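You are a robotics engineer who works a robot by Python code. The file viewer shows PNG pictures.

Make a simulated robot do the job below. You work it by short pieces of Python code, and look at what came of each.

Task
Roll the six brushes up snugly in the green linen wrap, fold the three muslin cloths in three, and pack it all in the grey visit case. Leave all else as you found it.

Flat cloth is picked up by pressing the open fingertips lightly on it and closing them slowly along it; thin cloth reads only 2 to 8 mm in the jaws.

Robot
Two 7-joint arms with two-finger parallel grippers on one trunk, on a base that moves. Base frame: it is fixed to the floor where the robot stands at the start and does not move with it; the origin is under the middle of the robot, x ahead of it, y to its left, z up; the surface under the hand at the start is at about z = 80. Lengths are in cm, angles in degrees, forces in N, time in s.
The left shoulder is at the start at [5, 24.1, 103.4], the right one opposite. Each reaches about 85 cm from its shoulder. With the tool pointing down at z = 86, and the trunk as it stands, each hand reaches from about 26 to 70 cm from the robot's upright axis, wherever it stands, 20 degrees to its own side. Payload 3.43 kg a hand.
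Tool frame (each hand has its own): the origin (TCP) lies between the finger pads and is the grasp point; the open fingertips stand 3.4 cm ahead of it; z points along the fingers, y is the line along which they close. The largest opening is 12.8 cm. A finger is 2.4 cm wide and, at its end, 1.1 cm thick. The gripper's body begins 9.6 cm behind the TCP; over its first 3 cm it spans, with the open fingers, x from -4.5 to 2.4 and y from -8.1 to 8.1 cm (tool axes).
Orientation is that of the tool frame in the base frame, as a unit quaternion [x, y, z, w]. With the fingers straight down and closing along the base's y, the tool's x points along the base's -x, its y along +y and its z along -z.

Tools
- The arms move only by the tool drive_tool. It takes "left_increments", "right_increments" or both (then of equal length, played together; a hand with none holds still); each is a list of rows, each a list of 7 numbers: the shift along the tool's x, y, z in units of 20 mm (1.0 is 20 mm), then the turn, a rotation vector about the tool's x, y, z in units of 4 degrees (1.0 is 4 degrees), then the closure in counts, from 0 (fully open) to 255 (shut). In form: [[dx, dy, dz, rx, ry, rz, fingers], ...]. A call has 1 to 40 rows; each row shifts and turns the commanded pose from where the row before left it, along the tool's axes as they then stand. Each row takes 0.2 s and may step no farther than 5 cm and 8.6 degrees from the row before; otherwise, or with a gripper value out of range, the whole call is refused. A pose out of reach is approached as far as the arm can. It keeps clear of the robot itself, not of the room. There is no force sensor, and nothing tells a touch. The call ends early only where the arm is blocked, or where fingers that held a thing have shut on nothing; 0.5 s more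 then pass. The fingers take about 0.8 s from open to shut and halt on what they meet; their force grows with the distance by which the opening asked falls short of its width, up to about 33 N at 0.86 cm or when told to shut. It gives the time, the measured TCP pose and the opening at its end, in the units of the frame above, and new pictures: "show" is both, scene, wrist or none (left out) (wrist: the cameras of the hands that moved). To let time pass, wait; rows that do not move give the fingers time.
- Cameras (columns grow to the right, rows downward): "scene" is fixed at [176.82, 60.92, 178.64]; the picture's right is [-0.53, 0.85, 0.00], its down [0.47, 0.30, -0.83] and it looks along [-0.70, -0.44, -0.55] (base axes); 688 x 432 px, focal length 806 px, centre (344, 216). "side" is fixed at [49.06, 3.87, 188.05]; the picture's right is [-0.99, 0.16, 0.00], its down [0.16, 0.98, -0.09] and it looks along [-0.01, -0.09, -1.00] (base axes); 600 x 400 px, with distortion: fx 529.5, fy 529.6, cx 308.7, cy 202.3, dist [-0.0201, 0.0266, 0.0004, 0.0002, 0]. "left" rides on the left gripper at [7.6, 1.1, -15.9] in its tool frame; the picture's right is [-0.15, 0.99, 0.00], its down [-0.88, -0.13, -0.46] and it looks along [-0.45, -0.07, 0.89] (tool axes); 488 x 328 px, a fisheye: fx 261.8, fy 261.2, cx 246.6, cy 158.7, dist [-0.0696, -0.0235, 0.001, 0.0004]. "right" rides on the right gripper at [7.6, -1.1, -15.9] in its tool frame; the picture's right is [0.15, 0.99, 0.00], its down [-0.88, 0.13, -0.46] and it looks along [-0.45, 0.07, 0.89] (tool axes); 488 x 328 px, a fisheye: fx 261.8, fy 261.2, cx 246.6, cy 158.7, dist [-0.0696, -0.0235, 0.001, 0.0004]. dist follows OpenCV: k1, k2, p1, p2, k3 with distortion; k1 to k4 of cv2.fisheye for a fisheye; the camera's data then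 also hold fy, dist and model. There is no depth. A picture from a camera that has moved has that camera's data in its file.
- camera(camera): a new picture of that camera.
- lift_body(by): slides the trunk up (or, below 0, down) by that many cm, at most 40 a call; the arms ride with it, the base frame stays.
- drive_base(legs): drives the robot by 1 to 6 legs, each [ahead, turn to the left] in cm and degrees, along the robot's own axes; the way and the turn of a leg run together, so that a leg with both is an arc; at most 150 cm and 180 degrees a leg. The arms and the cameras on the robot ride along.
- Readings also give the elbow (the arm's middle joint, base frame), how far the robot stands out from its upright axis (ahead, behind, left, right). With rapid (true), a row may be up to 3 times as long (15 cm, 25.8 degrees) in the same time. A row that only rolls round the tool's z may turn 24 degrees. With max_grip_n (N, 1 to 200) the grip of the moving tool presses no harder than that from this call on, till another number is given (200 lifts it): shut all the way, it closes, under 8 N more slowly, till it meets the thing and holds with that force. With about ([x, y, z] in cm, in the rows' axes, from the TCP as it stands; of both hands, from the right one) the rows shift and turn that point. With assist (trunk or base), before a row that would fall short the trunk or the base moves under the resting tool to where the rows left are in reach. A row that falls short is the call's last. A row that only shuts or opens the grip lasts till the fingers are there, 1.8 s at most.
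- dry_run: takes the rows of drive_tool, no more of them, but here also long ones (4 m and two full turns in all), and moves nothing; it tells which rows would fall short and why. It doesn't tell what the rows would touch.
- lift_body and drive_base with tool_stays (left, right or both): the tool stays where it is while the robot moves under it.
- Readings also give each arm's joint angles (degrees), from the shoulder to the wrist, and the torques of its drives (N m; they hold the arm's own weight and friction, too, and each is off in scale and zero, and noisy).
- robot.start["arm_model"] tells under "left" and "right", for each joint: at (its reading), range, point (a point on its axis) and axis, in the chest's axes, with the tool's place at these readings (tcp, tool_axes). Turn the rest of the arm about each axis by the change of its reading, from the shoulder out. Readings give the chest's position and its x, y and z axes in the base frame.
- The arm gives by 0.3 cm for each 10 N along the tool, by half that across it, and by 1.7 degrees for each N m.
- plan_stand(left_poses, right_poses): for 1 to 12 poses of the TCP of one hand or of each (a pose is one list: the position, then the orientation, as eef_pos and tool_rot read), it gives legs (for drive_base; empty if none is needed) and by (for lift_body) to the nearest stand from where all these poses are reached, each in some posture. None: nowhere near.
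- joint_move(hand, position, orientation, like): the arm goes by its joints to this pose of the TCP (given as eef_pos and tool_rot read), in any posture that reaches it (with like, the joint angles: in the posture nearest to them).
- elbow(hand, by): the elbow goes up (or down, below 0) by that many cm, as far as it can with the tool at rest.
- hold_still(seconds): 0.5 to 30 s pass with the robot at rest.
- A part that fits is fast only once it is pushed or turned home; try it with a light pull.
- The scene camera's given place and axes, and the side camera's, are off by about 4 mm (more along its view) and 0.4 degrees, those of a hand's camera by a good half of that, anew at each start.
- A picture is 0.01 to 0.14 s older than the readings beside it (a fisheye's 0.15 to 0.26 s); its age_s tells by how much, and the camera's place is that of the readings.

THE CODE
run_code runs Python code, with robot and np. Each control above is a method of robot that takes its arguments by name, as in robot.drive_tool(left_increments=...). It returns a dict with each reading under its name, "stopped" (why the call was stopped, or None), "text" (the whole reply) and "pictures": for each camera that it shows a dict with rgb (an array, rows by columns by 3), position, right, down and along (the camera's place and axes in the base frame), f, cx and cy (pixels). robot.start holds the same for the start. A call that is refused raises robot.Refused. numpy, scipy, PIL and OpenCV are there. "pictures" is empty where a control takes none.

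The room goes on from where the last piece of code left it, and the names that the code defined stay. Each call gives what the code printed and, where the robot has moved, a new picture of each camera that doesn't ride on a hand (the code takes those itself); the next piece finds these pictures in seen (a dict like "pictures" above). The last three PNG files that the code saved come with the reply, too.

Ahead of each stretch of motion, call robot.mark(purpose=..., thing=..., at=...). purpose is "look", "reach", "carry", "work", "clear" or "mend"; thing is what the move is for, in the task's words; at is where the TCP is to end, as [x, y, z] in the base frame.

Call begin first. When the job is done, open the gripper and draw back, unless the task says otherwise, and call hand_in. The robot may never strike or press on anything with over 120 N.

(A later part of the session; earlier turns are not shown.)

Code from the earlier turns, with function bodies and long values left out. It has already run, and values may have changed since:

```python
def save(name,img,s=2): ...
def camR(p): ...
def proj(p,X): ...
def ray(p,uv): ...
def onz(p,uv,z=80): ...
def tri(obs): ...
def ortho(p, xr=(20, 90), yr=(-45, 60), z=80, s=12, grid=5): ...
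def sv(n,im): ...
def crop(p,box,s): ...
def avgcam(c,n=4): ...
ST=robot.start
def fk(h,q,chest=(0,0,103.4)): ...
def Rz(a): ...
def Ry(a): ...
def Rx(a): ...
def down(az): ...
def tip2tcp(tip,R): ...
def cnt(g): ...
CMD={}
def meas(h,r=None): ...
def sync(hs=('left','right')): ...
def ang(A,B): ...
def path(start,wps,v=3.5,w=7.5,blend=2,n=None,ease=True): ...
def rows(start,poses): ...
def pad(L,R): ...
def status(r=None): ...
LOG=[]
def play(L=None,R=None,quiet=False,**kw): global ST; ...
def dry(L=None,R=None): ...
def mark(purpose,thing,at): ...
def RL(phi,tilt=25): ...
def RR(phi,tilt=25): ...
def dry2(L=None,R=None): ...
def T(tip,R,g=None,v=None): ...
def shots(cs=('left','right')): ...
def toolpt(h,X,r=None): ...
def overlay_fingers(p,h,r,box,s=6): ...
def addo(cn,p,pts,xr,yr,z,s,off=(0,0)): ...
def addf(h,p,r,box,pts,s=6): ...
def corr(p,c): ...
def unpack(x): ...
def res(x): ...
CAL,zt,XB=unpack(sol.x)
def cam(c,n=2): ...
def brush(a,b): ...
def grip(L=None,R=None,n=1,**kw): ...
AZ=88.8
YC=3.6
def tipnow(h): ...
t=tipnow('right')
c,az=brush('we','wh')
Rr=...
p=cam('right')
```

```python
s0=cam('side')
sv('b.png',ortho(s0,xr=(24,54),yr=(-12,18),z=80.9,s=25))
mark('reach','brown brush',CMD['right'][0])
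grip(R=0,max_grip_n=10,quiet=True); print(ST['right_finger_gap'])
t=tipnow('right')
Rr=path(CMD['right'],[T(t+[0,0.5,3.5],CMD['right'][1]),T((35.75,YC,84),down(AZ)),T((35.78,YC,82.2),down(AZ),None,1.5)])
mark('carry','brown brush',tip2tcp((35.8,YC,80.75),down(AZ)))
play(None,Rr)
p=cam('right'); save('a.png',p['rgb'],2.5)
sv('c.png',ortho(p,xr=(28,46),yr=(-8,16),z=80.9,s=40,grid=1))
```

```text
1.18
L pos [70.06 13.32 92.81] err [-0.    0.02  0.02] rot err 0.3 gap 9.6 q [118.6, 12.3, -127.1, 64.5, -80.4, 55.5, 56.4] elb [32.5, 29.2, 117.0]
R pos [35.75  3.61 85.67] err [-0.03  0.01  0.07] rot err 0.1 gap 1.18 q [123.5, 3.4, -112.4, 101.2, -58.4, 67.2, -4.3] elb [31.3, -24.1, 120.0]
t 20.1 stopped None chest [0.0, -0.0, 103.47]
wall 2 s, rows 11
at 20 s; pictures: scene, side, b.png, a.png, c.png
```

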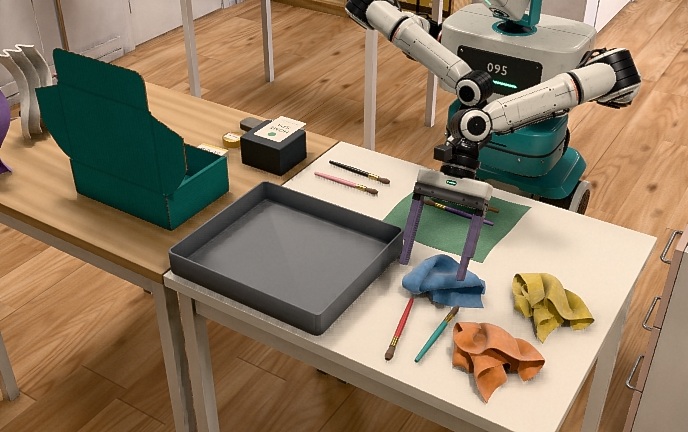

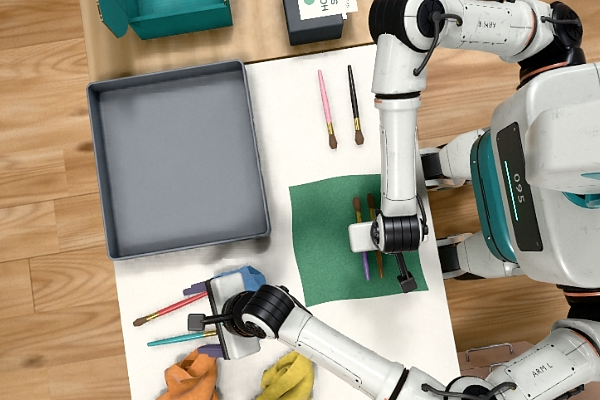

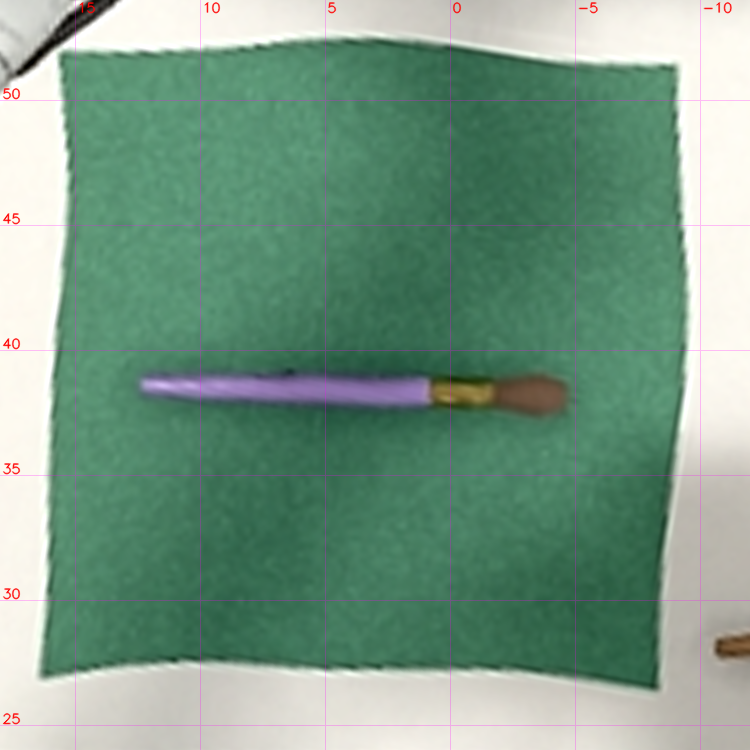

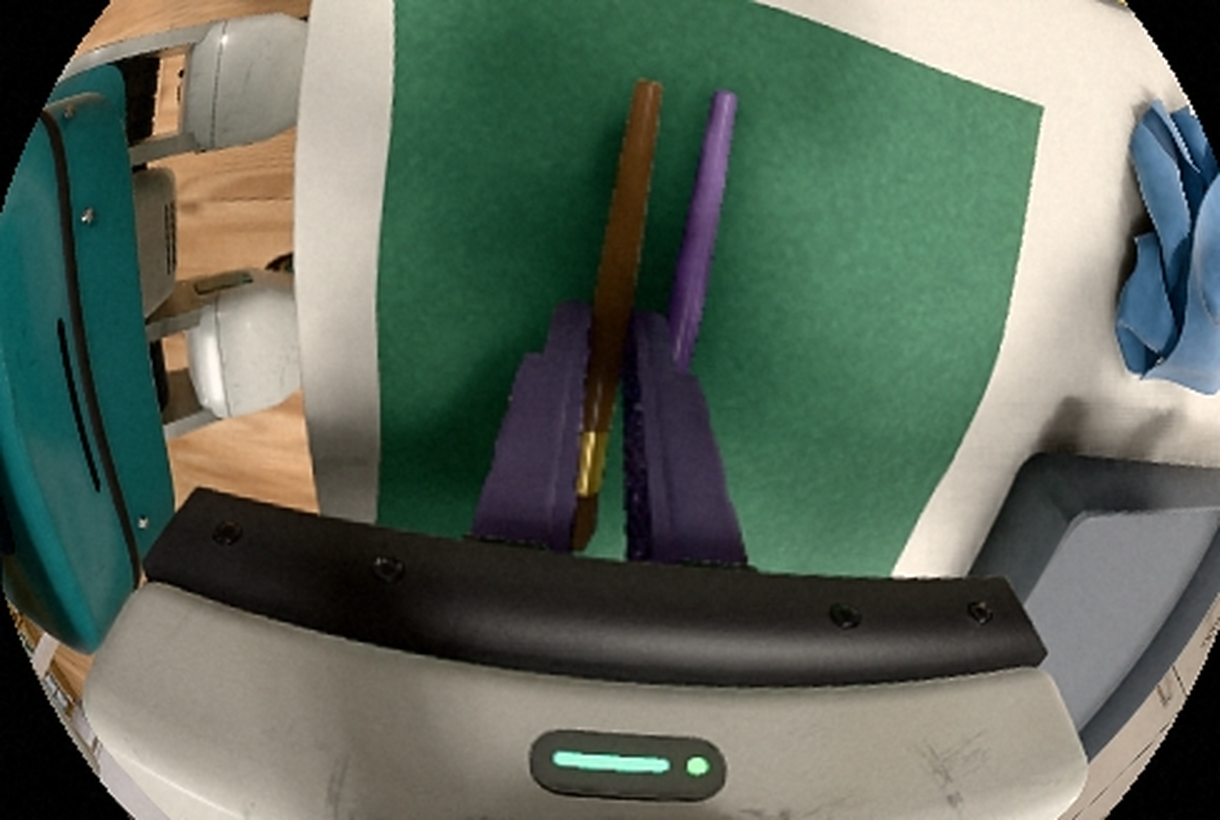

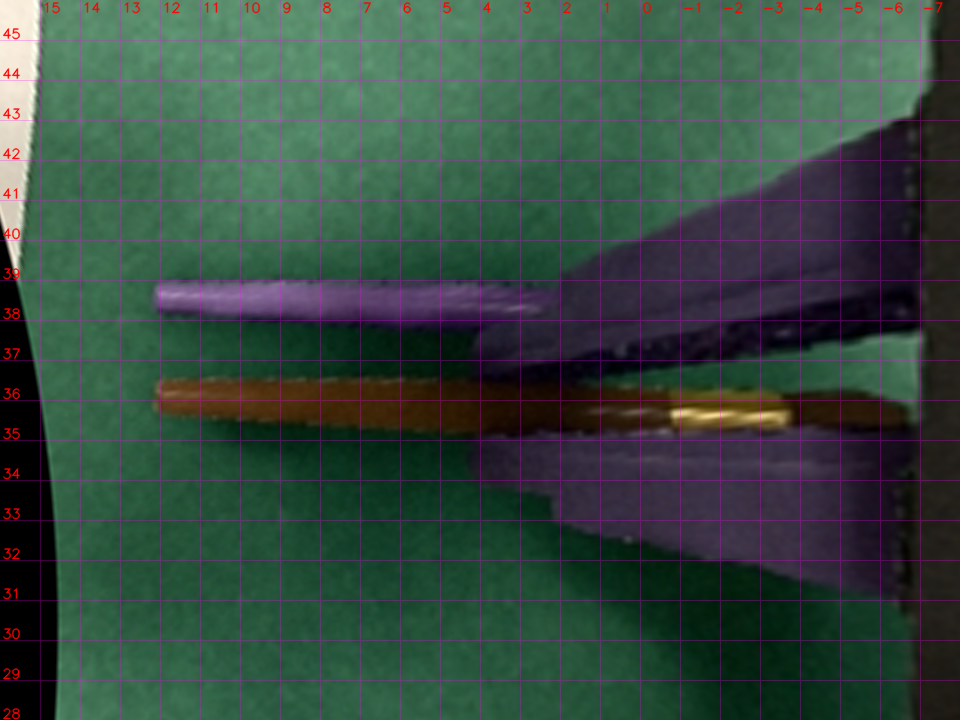

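```python
play(None,path(CMD['right'],[T((35.85,YC,80.72),down(AZ),None,1.2)]),quiet=True)
t=tipnow('right')
mark('clear','brown brush',CMD['right'][0]+[0,0,3])
grip(R=1.6,quiet=True); print(ST['right_finger_gap'])
c,az=brush('be','bh'); print(c,az)
Rr=path(CMD['right'],[T(t+[0,0,3.8],CMD['right'][1],1.6,2.5),T((c[0],c[1],84),down(az),3.0),T((c[0],c[1],80.45),down(az),3.0,1.5)])
mark('reach','black brush',Rr[-1][0])
play(None,Rr,quiet=True)
s0=cam('side'); sv('b.png',ortho(s0,xr=(24,54),yr=(-12,18),z=80.9,s=25))
grip(R=0,max_grip_n=10,quiet=True); print(ST['right_finger_gap'])
t=tipnow('right')
Rr=path(CMD['right'],[T(t+[0,0.5,3.8],CMD['right'][1]),T((37.12,YC,84.5),down(AZ)),T((37.12,YC,82.6),down(AZ),None,1.5)])
mark('carry','black brush',tip2tcp((37.12,YC,81.6),down(AZ)))
play(None,Rr)
p=cam('right'); save('a.png',p['rgb'],2.5)
sv('c.png',ortho(p,xr=(28,46),yr=(-8,16),z=80.9,s=40,grid=1))
```

```text
1.57
[ 35.00409498 -23.89316523  80.73598322] 87.73022181367253
1.18
L pos [70.06 13.33 92.81] err [-0.    0.03  0.02] rot err 0.3 gap 9.6 q [118.6, 12.3, -127.1, 64.5, -80.4, 55.5, 56.3] elb [32.5, 29.2, 117.0]
R pos [37.11  3.65 86.12] err [-0.01  0.05  0.12] rot err 0.2 gap 1.18 q [119.8, 4.8, -109.1, 98.4, -61.3, 71.5, -5.0] elb [32.3, -24.8, 118.3]
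t 30.1 stopped None chest [0.01, 0.01, 103.38]
wall 3 s, rows 13
at 30 s; pictures: scene, side, b.png, a.png, c.png
```

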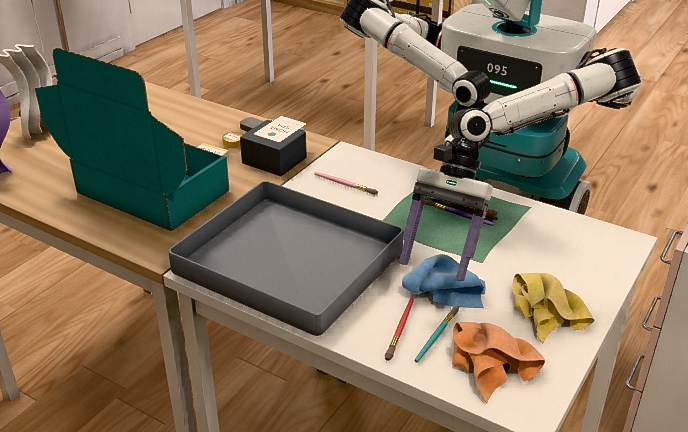

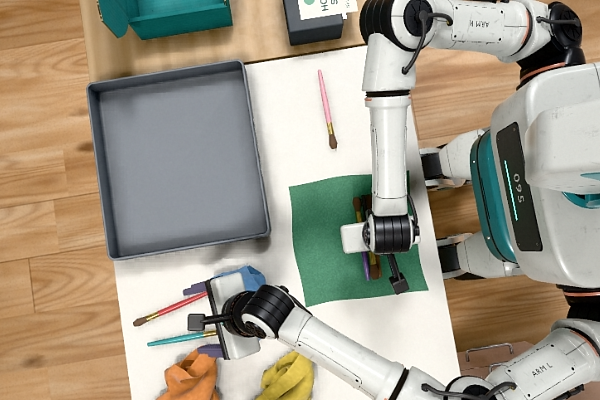

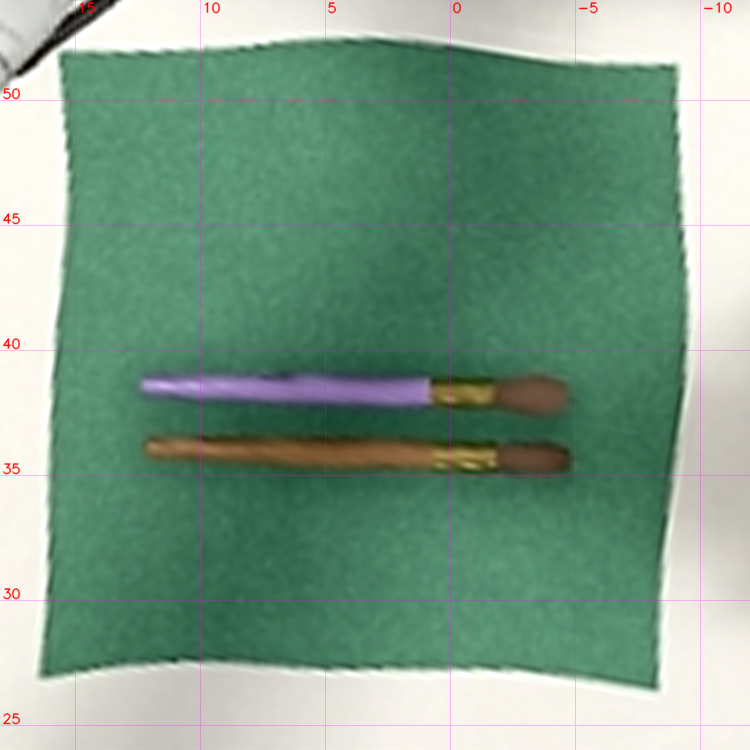

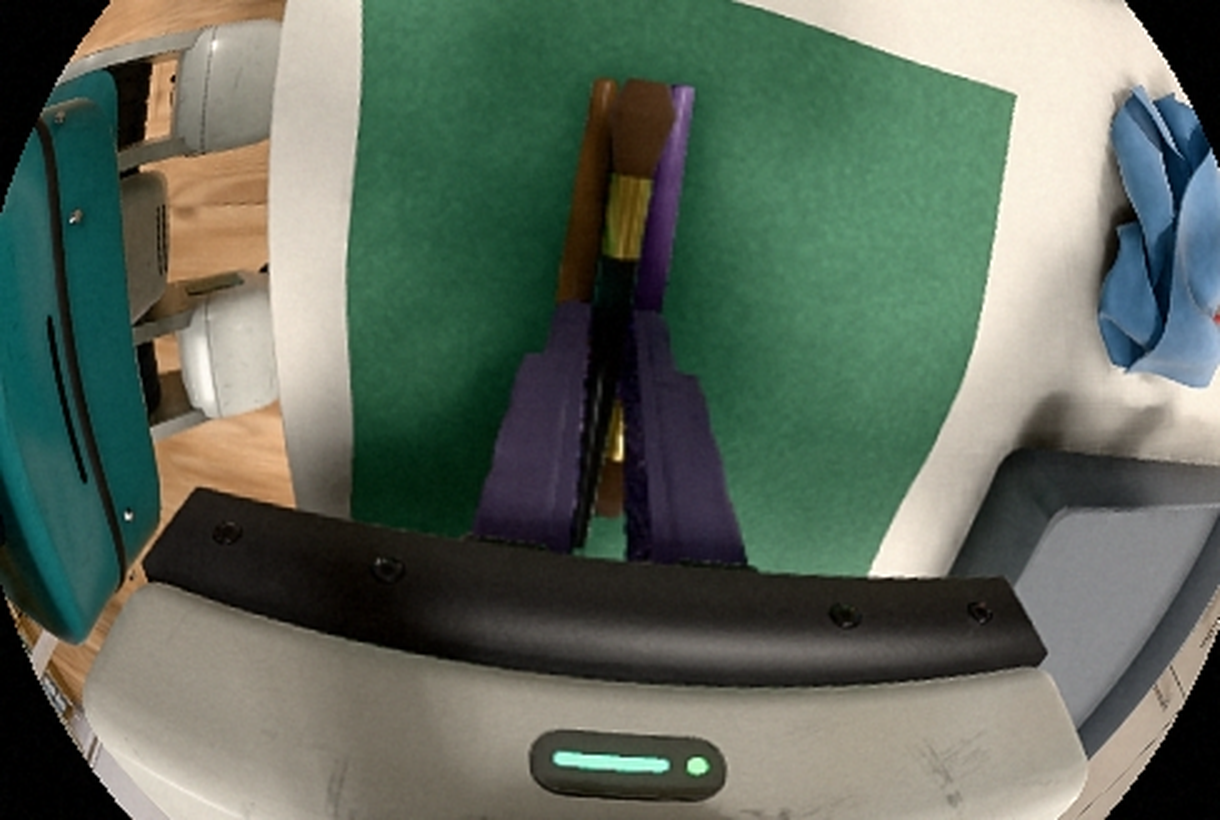

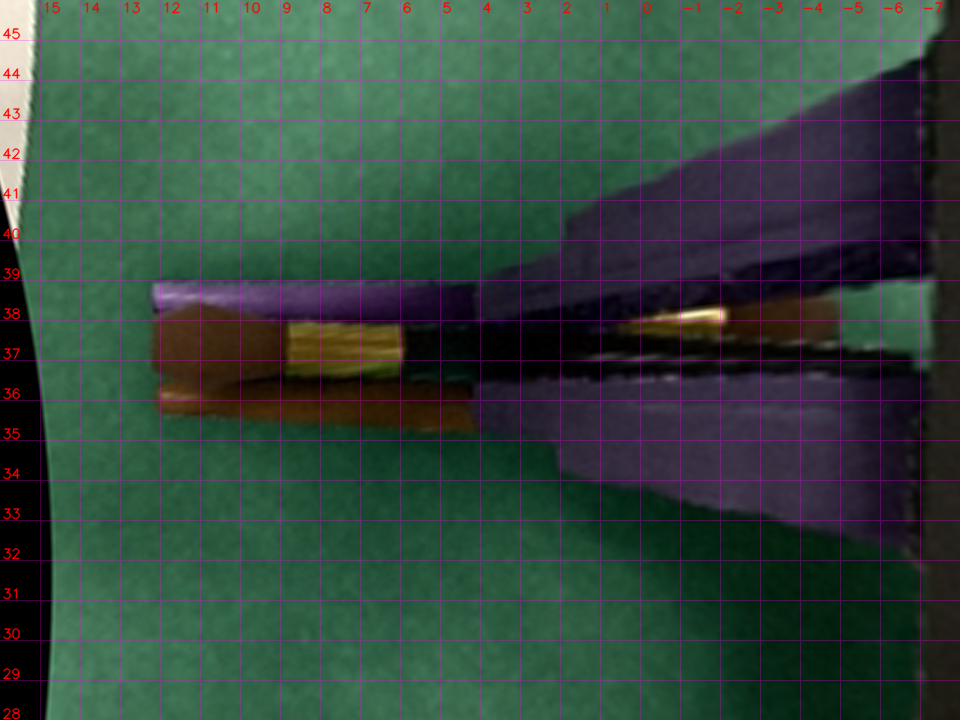

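```python
play(None,path(CMD['right'],[T((37.12,YC,81.62),down(AZ+.5),None,1.0)]),quiet=True)
t=tipnow('right')
mark('clear','black brush',CMD['right'][0]+[0,0,3])
grip(R=1.6,quiet=True); print(ST['right_finger_gap'])
c,az=brush('kh','ke'); print(c,az)
Rr=path(CMD['right'],[T(t+[0,0,3],CMD['right'][1],1.6,2.5),T((c[0],c[1],84),down(az),3.0),T((c[0],c[1],80.4),down(az),3.0,1.5)])
RfarL=Rz(2)@Ry(-30)@down(0)
L=path(CMD['left'],[T((77.3,14.2,85),RfarL,9.1),T((77.6,14.15,80.95),RfarL,9.1,1.5)],v=2.5)
r=dry(L,Rr)
if 'every row' in r['text']:
    mark('reach','pink, red and teal brushes',Rr[-1][0])
    play(L,Rr)
    s0=cam('side'); sv('b.png',ortho(s0,xr=(24,54),yr=(-12,18),z=80.9,s=25))
    p=cam('left'); save('a.png',p['rgb'],2.5)
```

```text
1.57
[ 40.94881312 -23.92149671  80.73598322] 90.59978795371488
14 rows; every row is in reach
L pos [75.93 14.11 83.95] err [0.03 0.02 0.06] rot err 0.3 gap 9.3 q [98.2, 1.9, -121.0, 28.2, -73.2, 56.8, 29.5] elb [35.9, 23.41, 106.8]
R pos [ 40.96 -23.86  83.88] err [0.01 0.06 0.08] rot err 0.3 gap 3.07 q [122.0, 51.2, -121.2, 114.8, -74.3, 77.7, -33.9] elb [23.2, -47.2, 113.5]
t 34.9 stopped None chest [0.0, -0.0, 103.38]
wall 7 s, rows 14
at 35 s; pictures: scene, side, b.png, a.png
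```

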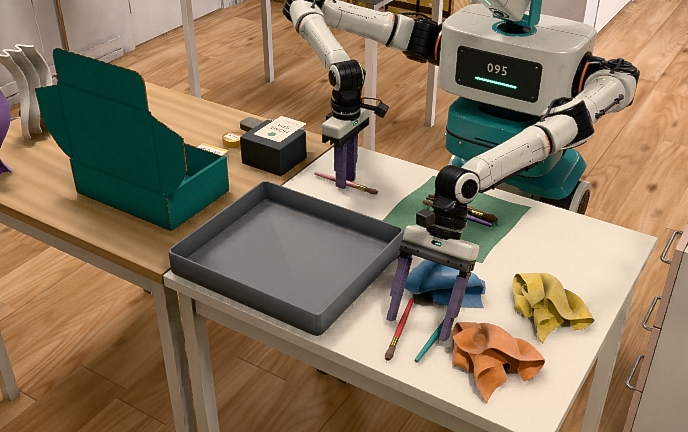

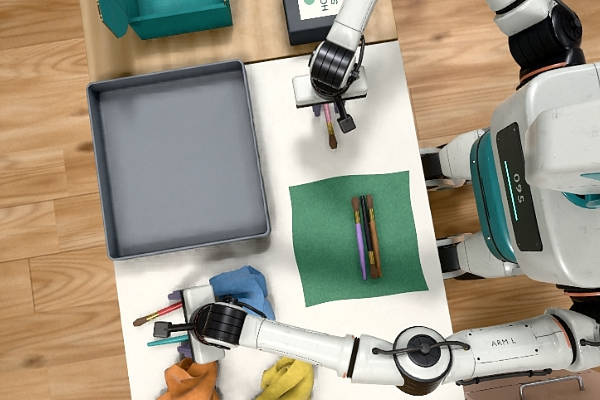

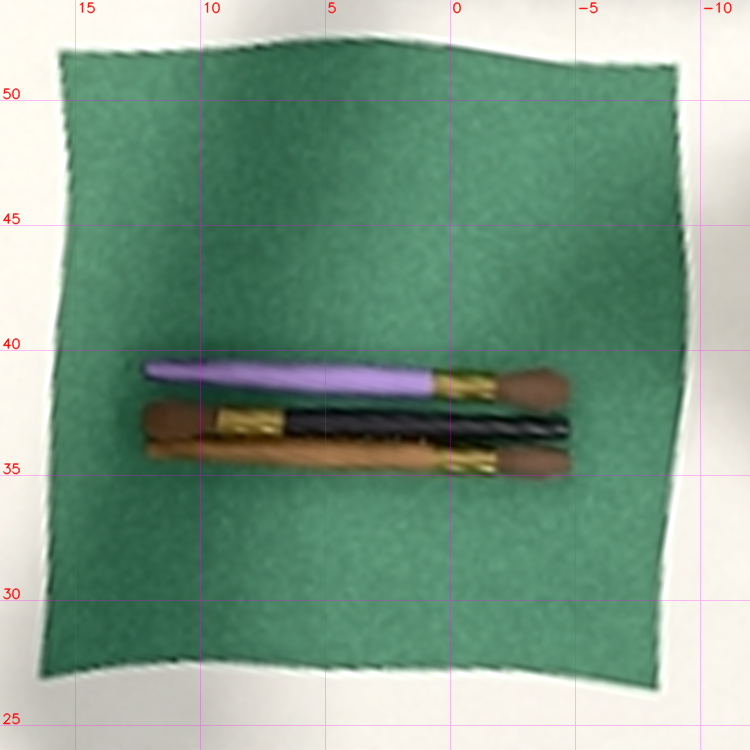

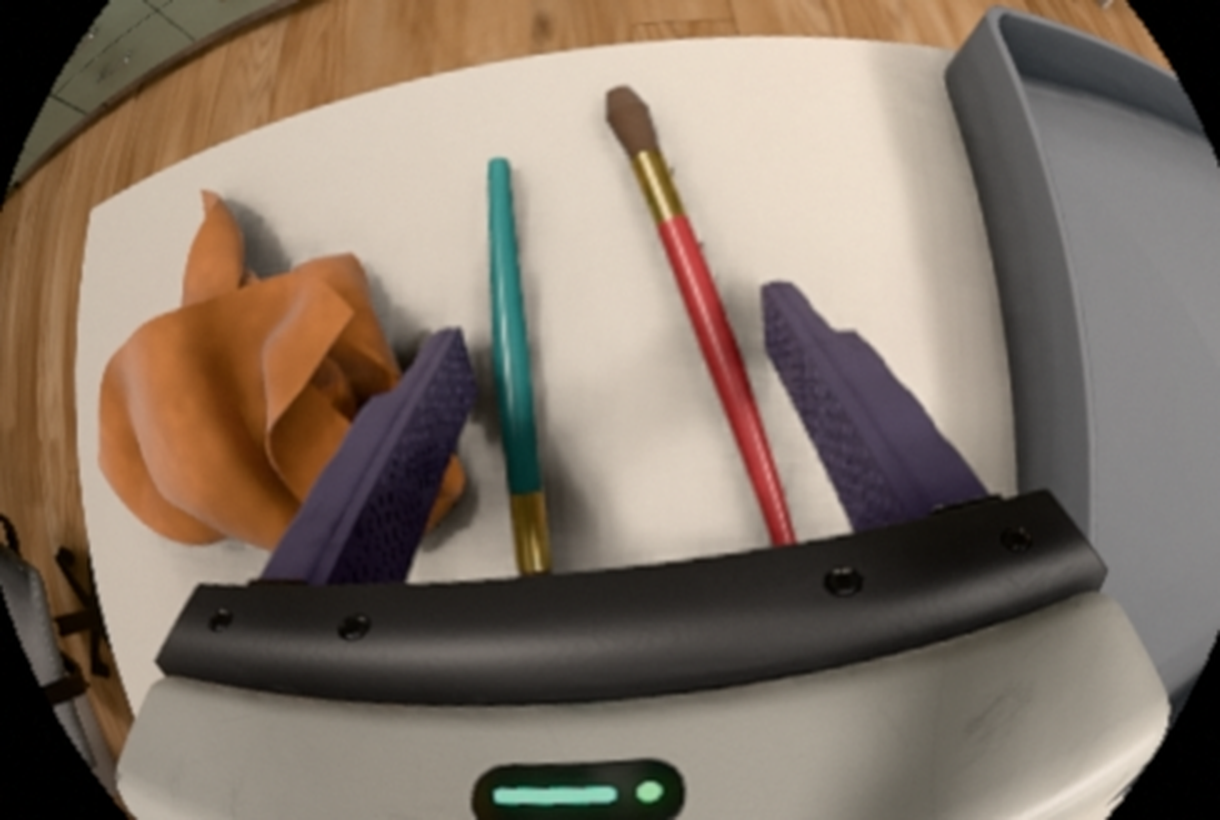

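```python
R2=Rz(1)@Ry(-30)@down(0)
L=path(CMD['left'],[T((77.6,16.7,80.95),R2,3.2,.4)],blend=1)
mark('reach','red and teal brushes',L[-1][0])
play(L,None,max_grip_n=8,quiet=True); print(ST['left_finger_gap'])
grip(L=0,R=0,max_grip_n=10)
p=cam('left'); save('a.png',p['rgb'],2.5)
```

```text
6.3
L pos [75.95 16.67 83.98] err [ 0.05 -0.    0.09] rot err 0.3 gap 2.5 q [99.2, 6.3, -120.8, 32.4, -73.5, 55.4, 28.0] elb [35.8, 25.8, 107.3]
R pos [ 40.96 -23.87  83.88] err [0.01 0.05 0.08] rot err 0.3 gap 1.18 q [122.0, 51.2, -121.2, 114.8, -74.3, 77.6, -33.9] elb [23.1, -47.2, 113.5]
t 42.2 stopped None chest [0.0, -0.0, 103.38]
wall 9 s, rows 1
at 43 s; pictures: scene, side, a.png
```

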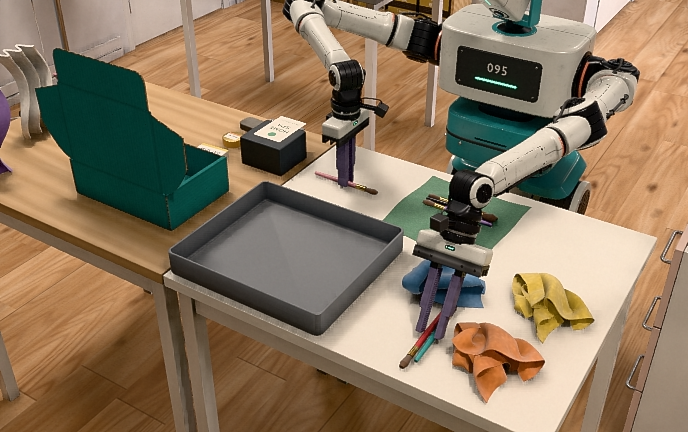

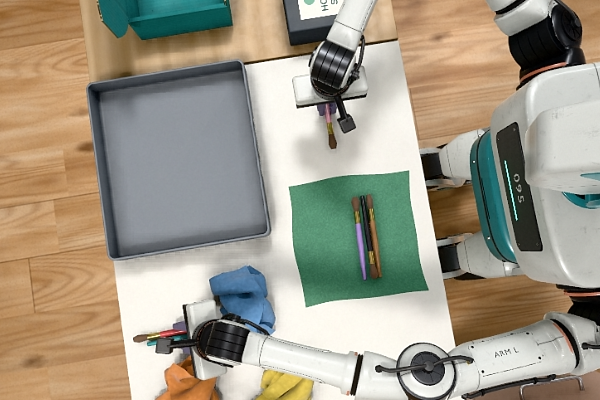

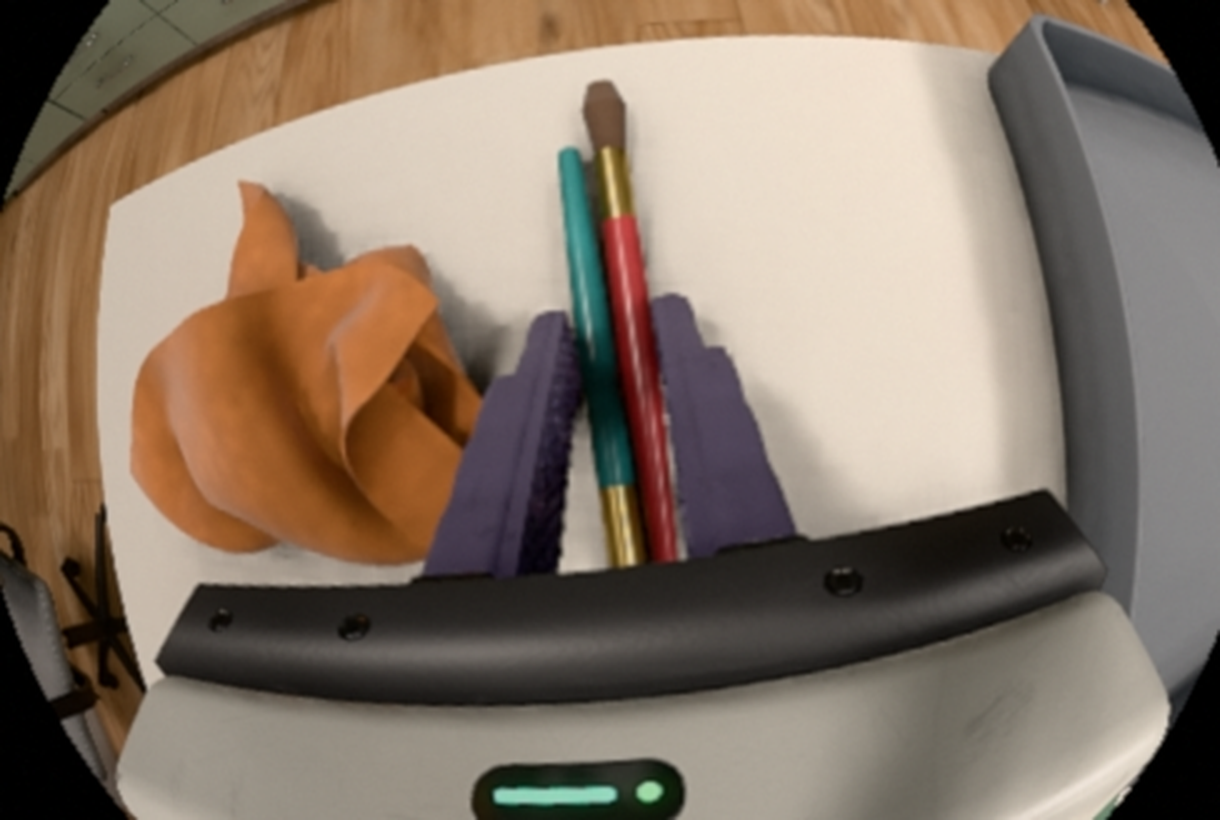

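```python
t=tipnow('left'); R3=Rz(AZ-180)@Ry(-30)@down(0)
L=path(CMD['left'],[T(t+[-1,0,9],CMD['left'][1],None,3),T((55,8,90),Rz(-55)@Ry(-30)@down(0)),T((37.1,3.4,86),R3),T((37.1,3.4,83.2),R3,None,1.5)])
r=dry(L)
if 'every row' in r['text']:
    mark('carry','red and teal brushes',tip2tcp((37.1,3.4,82.2),R3))
    play(L)
    p=cam('left'); save('a.png',p['rgb'],2.5)
    sv('c.png',ortho(p,xr=(28,46),yr=(-8,16),z=82.9,s=40,grid=1))
```

```text
20 rows; every row is in reach
L pos [37.15  5.11 86.15] err [0.01 0.01 0.01] rot err 0.1 gap 2.5 q [110.9, 45.1, -107.3, 121.4, -67.3, 52.4, -22.8] elb [26.9, 44.7, 111.1]
R pos [ 40.96 -23.86  83.88] err [0.01 0.06 0.08] rot err 0.3 gap 1.18 q [122.0, 51.2, -121.3, 114.8, -74.3, 77.6, -33.9] elb [23.1, -47.2, 113.5]
t 48.9 stopped None chest [0.0, -0.0, 103.38]
wall 7 s, rows 20
at 49 s; pictures: scene, side, a.png, c.png
```

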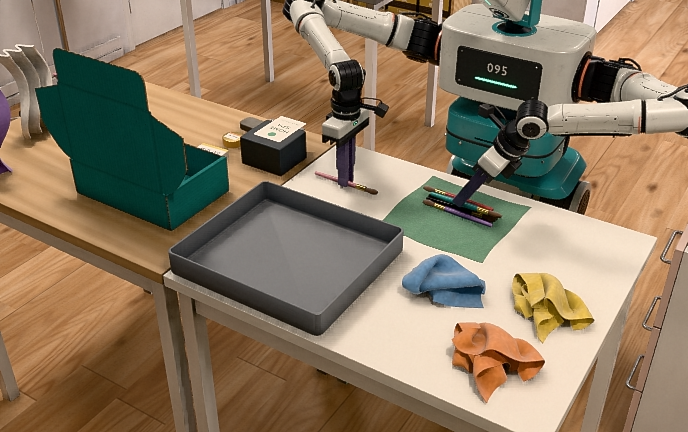

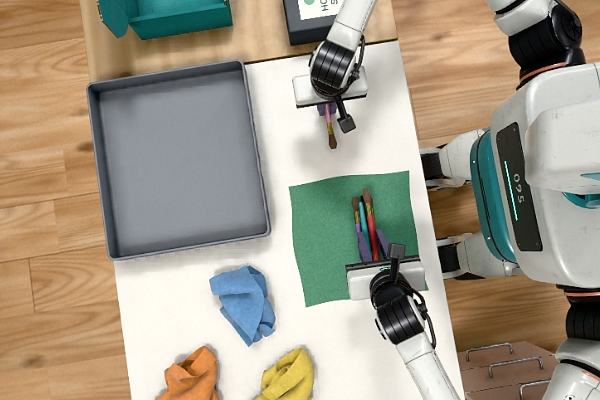

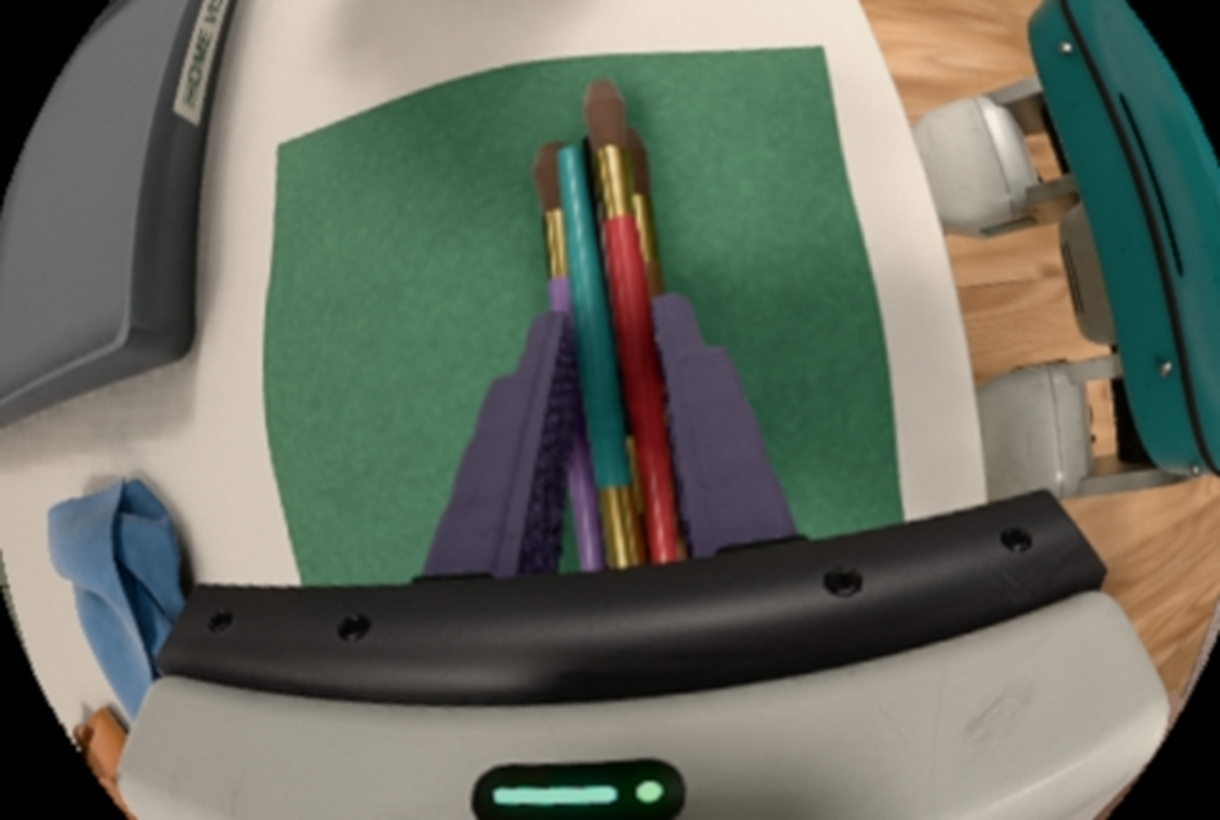

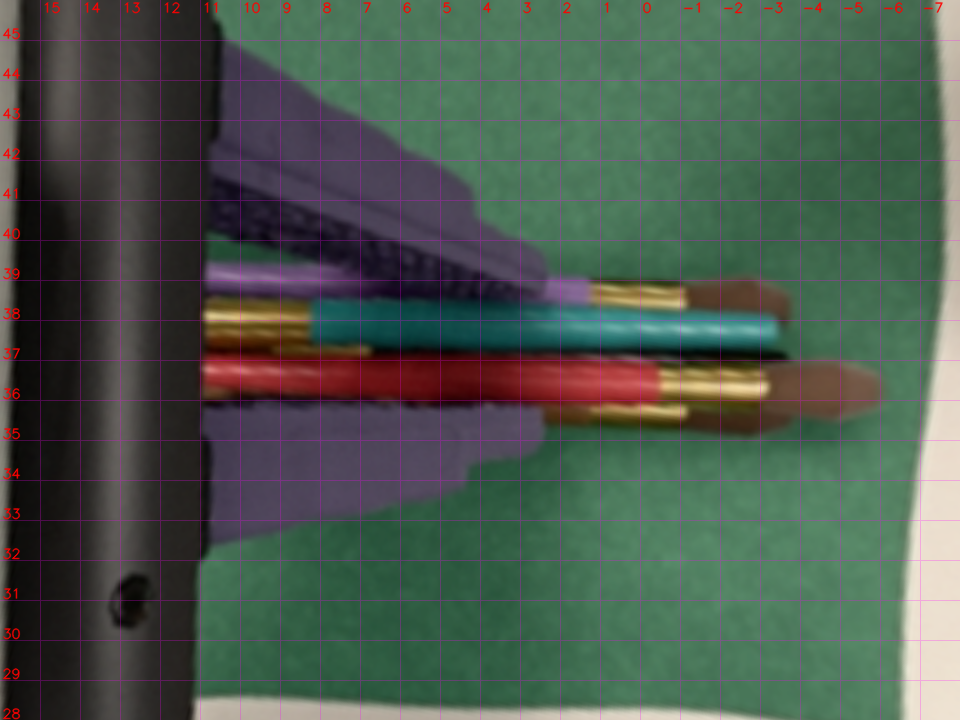

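```python
play(path(CMD['left'],[T((37.0,3.3,82.27),R3,None,.8)]),quiet=True)
t=tipnow('left')
mark('clear','red and teal brushes',CMD['left'][0]+[0,1,3])
grip(L=2.95,quiet=True); print(ST['left_finger_gap'])
L=path(CMD['left'],[T(t+[0,1.2,3],R3,2.95,2),T((32,20,88),RL(0,25),4.0)])
dry(L)
play(L)
s0=cam('side'); sv('b.png',ortho(s0,xr=(24,54),yr=(-12,18),z=81.4,s=25))
s1=cam('scene'); sv('a.png',crop(s1,(380,165,540,270),7))
```

```text
3.0
9 rows; every row is in reach
L pos [31.91 21.48 91.14] err [-0.09  0.04  0.06] rot err 0.3 gap 3.8 q [120.1, 77.7, -102.5, 130.2, -59.1, 78.6, -37.3] elb [12.6, 54.0, 107.4]
R pos [ 40.95 -23.87  83.88] err [0.   0.05 0.08] rot err 0.3 gap 1.18 q [121.9, 51.2, -121.3, 114.9, -74.4, 77.5, -33.9] elb [23.2, -47.2, 113.5]
t 55.1 stopped None chest [0.0, -0.0, 103.46]
wall 4 s, rows 9
at 55 s; pictures: scene, side, b.png, a.png
```

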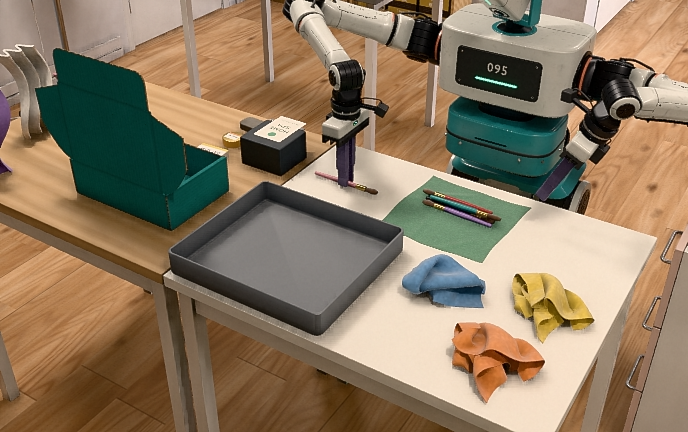

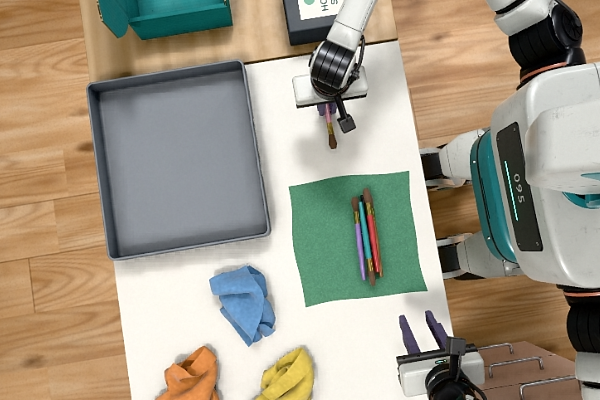

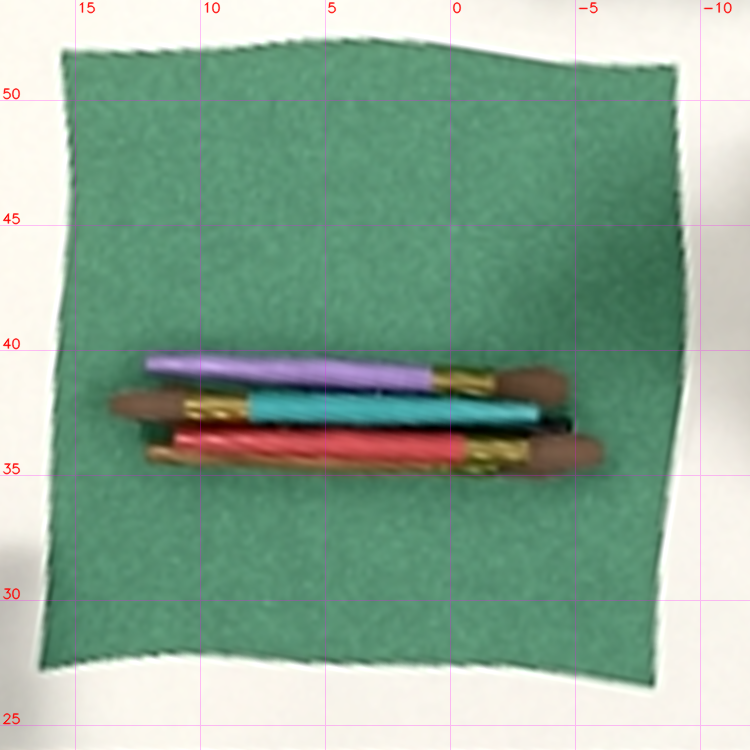

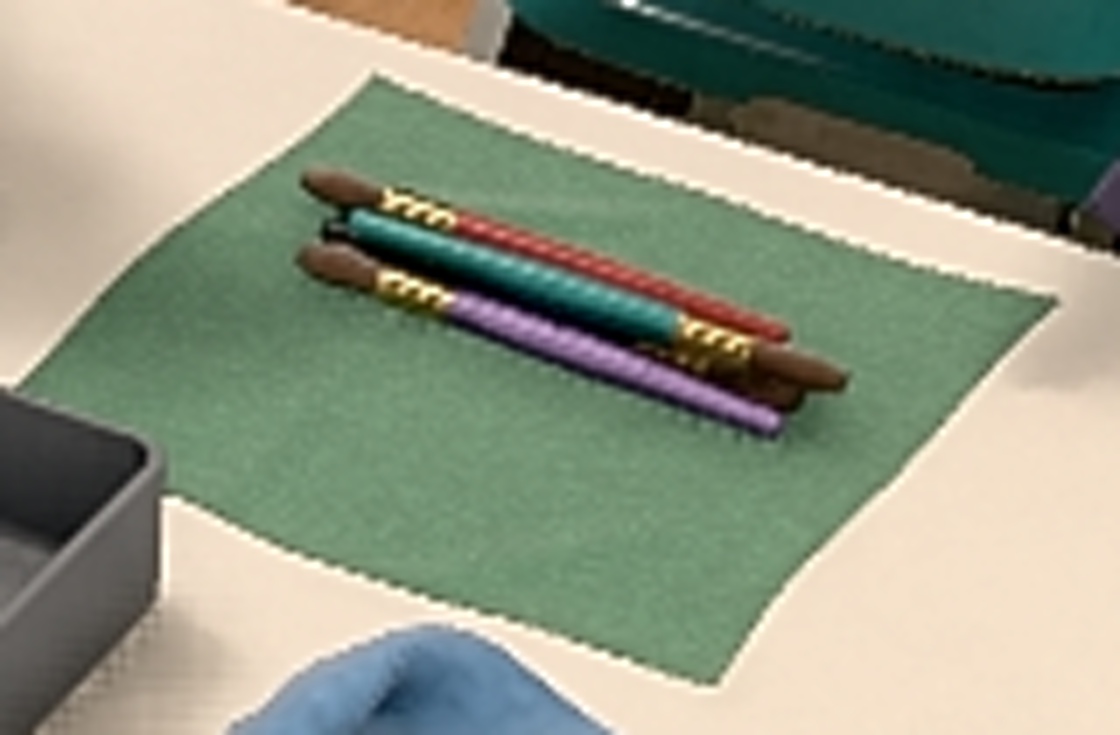

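```python
t=tipnow('right')
Rr=path(CMD['right'],[T(t+[0,0.5,5.5],CMD['right'][1]),T((36.92,YC,86),down(AZ)),T((36.92,YC,82.72),down(AZ),None,1.2)])
mark('carry','pink brush',Rr[-1][0])
play(None,Rr)
t=tipnow('right')
mark('clear','pink brush',CMD['right'][0]+[0,0,3])
grip(R=1.6,quiet=True); print(ST['right_finger_gap'])
play(None,path(CMD['right'],[T(t+[0,0,3],down(AZ),1.6,2),T((32,-6,87),RR(0,15),4.0)]))
s0=cam('side'); sv('b.png',ortho(s0,xr=(24,54),yr=(-12,18),z=81.4,s=25))
s1=cam('scene'); sv('a.png',crop(s1,(380,165,540,270),7))
save('c.png',np.vstack([cam('left')['rgb'],cam('right')['rgb']]),2)
```

```text
L pos [31.92 21.44 91.15] err [-0.08  0.    0.07] rot err 0.2 gap 3.8 q [120.2, 77.5, -102.5, 130.1, -59.0, 78.7, -37.2] elb [12.7, 54.0, 107.4]
R pos [36.9   3.67 86.31] err [-0.02  0.07  0.19] rot err 0.3 gap 1.2 q [120.8, 4.7, -109.7, 98.9, -60.5, 70.7, -5.0] elb [32.0, -24.8, 118.7]
t 58.4 stopped None chest [-0.01, -0.0, 103.4]
wall 5 s, rows 15
1.6
L pos [31.93 21.44 91.13] err [-0.07  0.    0.05] rot err 0.2 gap 3.8 q [120.2, 77.5, -102.5, 130.2, -59.0, 78.6, -37.2] elb [12.7, 54.0, 107.4]
R pos [31.94 -6.79 90.37] err [-0.06  0.09  0.09] rot err 0.4 gap 4.07 q [126.0, 38.8, -106.9, 127.3, -61.6, 64.3, -9.0] elb [25.9, -42.1, 117.8]
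t 61.2 stopped None chest [0.0, -0.0, 103.4]
wall 2 s, rows 7
at 61 s; pictures: scene, side, b.png, a.png, c.png
```

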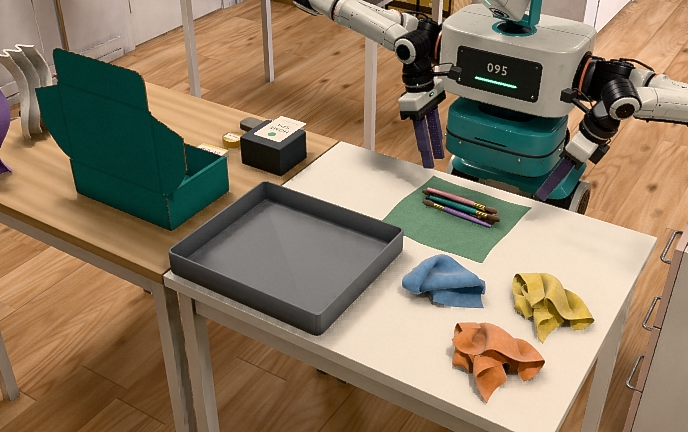

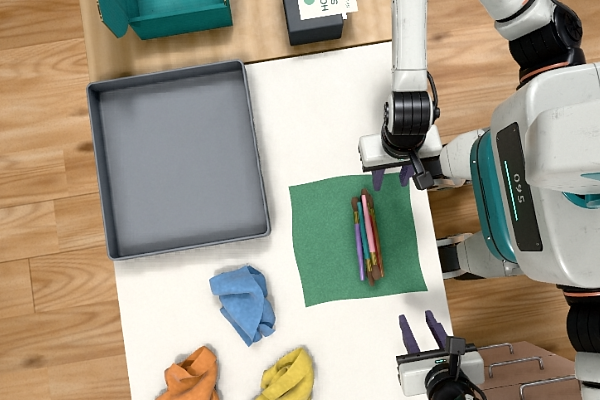

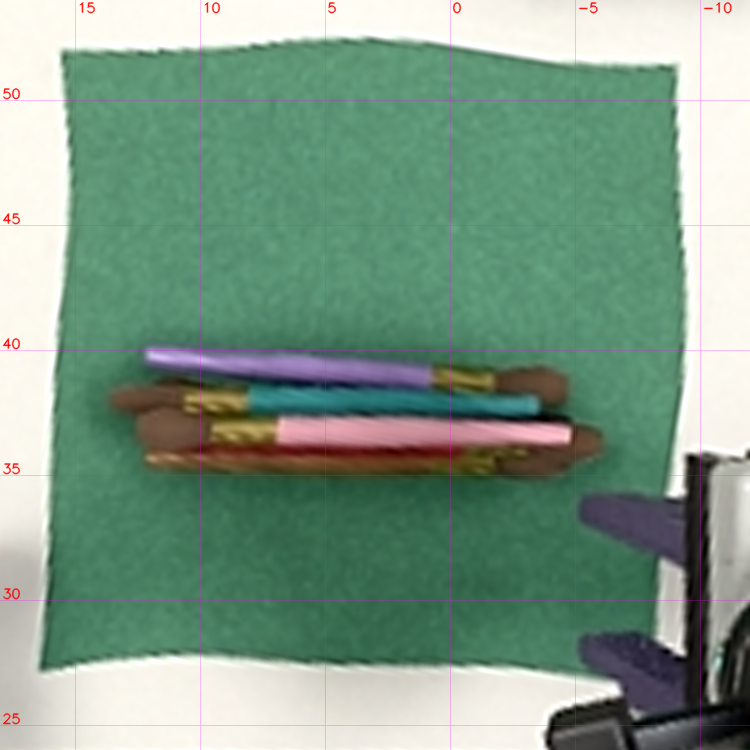

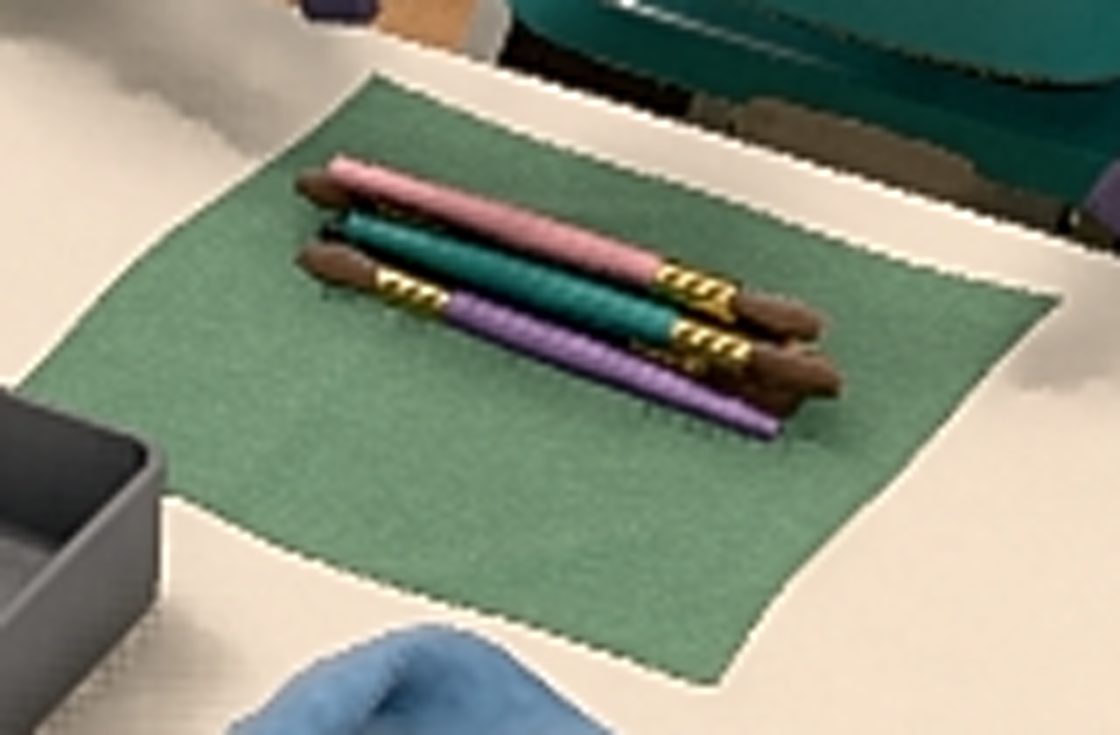

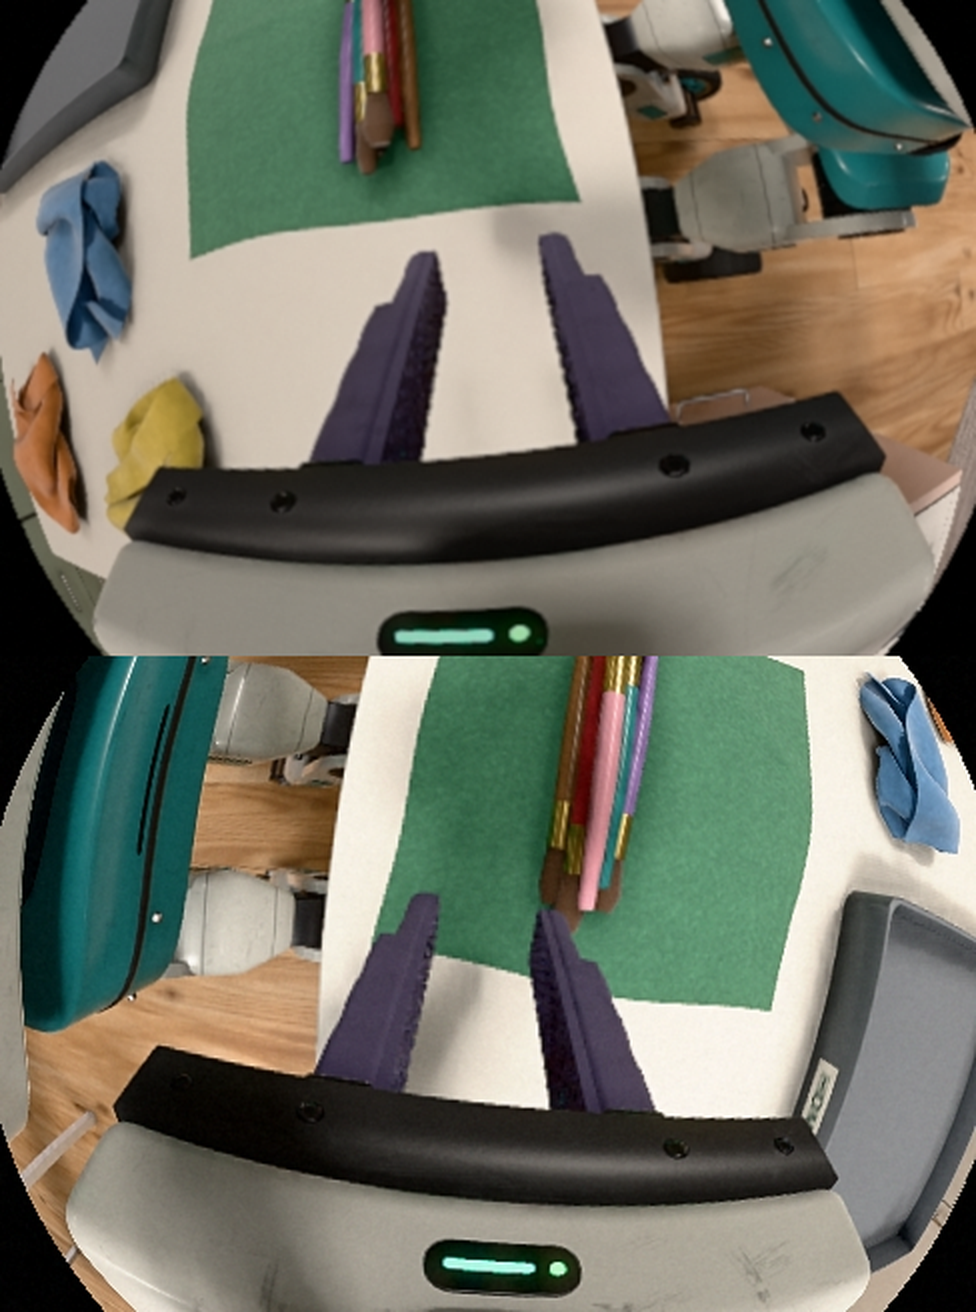

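```python
TL=12
RLp=RL(0,TL); RRp=RR(0,TL); dz=1.2*np.sin(np.radians(TL))
gp=3.2
xl=27.75+.6+gp/2; xr=27.45+.6+gp/2; yl=11.4; yr=-4.2
L=path(CMD['left'],[T((xl,yl,84),RLp,gp),T((xl,yl,80.25+dz),RLp,gp,1.0)])
Rr=path(CMD['right'],[T((xr,yr,84),RRp,gp),T((xr,yr,80.25+dz),RRp,gp,1.0)],n=len(L))
r=dry(L,Rr)
if 'every row' in r['text']:
    print(ST['left_joint torques'],ST['right_joint torques'])
    mark('reach','green linen wrap',L[-1][0])
    play(L,Rr)
    print(ST['left_joint torques'],ST['right_joint torques'])
    save('c.png',np.vstack([cam('left')['rgb'],cam('right')['rgb']]),2)
```

```text
9 rows; every row is in reach
[6.53, -3.15, 5.59, -1.58, 0.28, -0.26, -0.1] [10.58, -0.02, 5.72, -3.47, 0.05, -0.16, -0.05]
L pos [29.99 12.14 83.87] err [0.04 0.03 0.04] rot err 0.2 gap 3.21 q [117.9, 48.3, -111.0, 136.6, -75.1, 65.4, -7.2] elb [24.8, 46.0, 113.1]
R pos [29.65 -4.84 83.91] err [-0.    0.07  0.08] rot err 0.2 gap 3.17 q [122.5, 29.6, -113.4, 131.3, -72.1, 55.9, 2.4] elb [28.9, -37.8, 117.7]
t 63.3 stopped None chest [0.0, -0.0, 103.42]
wall 4 s, rows 9
[9.12, -0.42, 5.1, -1.15, 0.05, -0.22, -0.14] [10.04, 0.72, 5.38, -2.57, -0.11, -0.27, 0.02]
at 63 s; pictures: scene, side, c.png
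```

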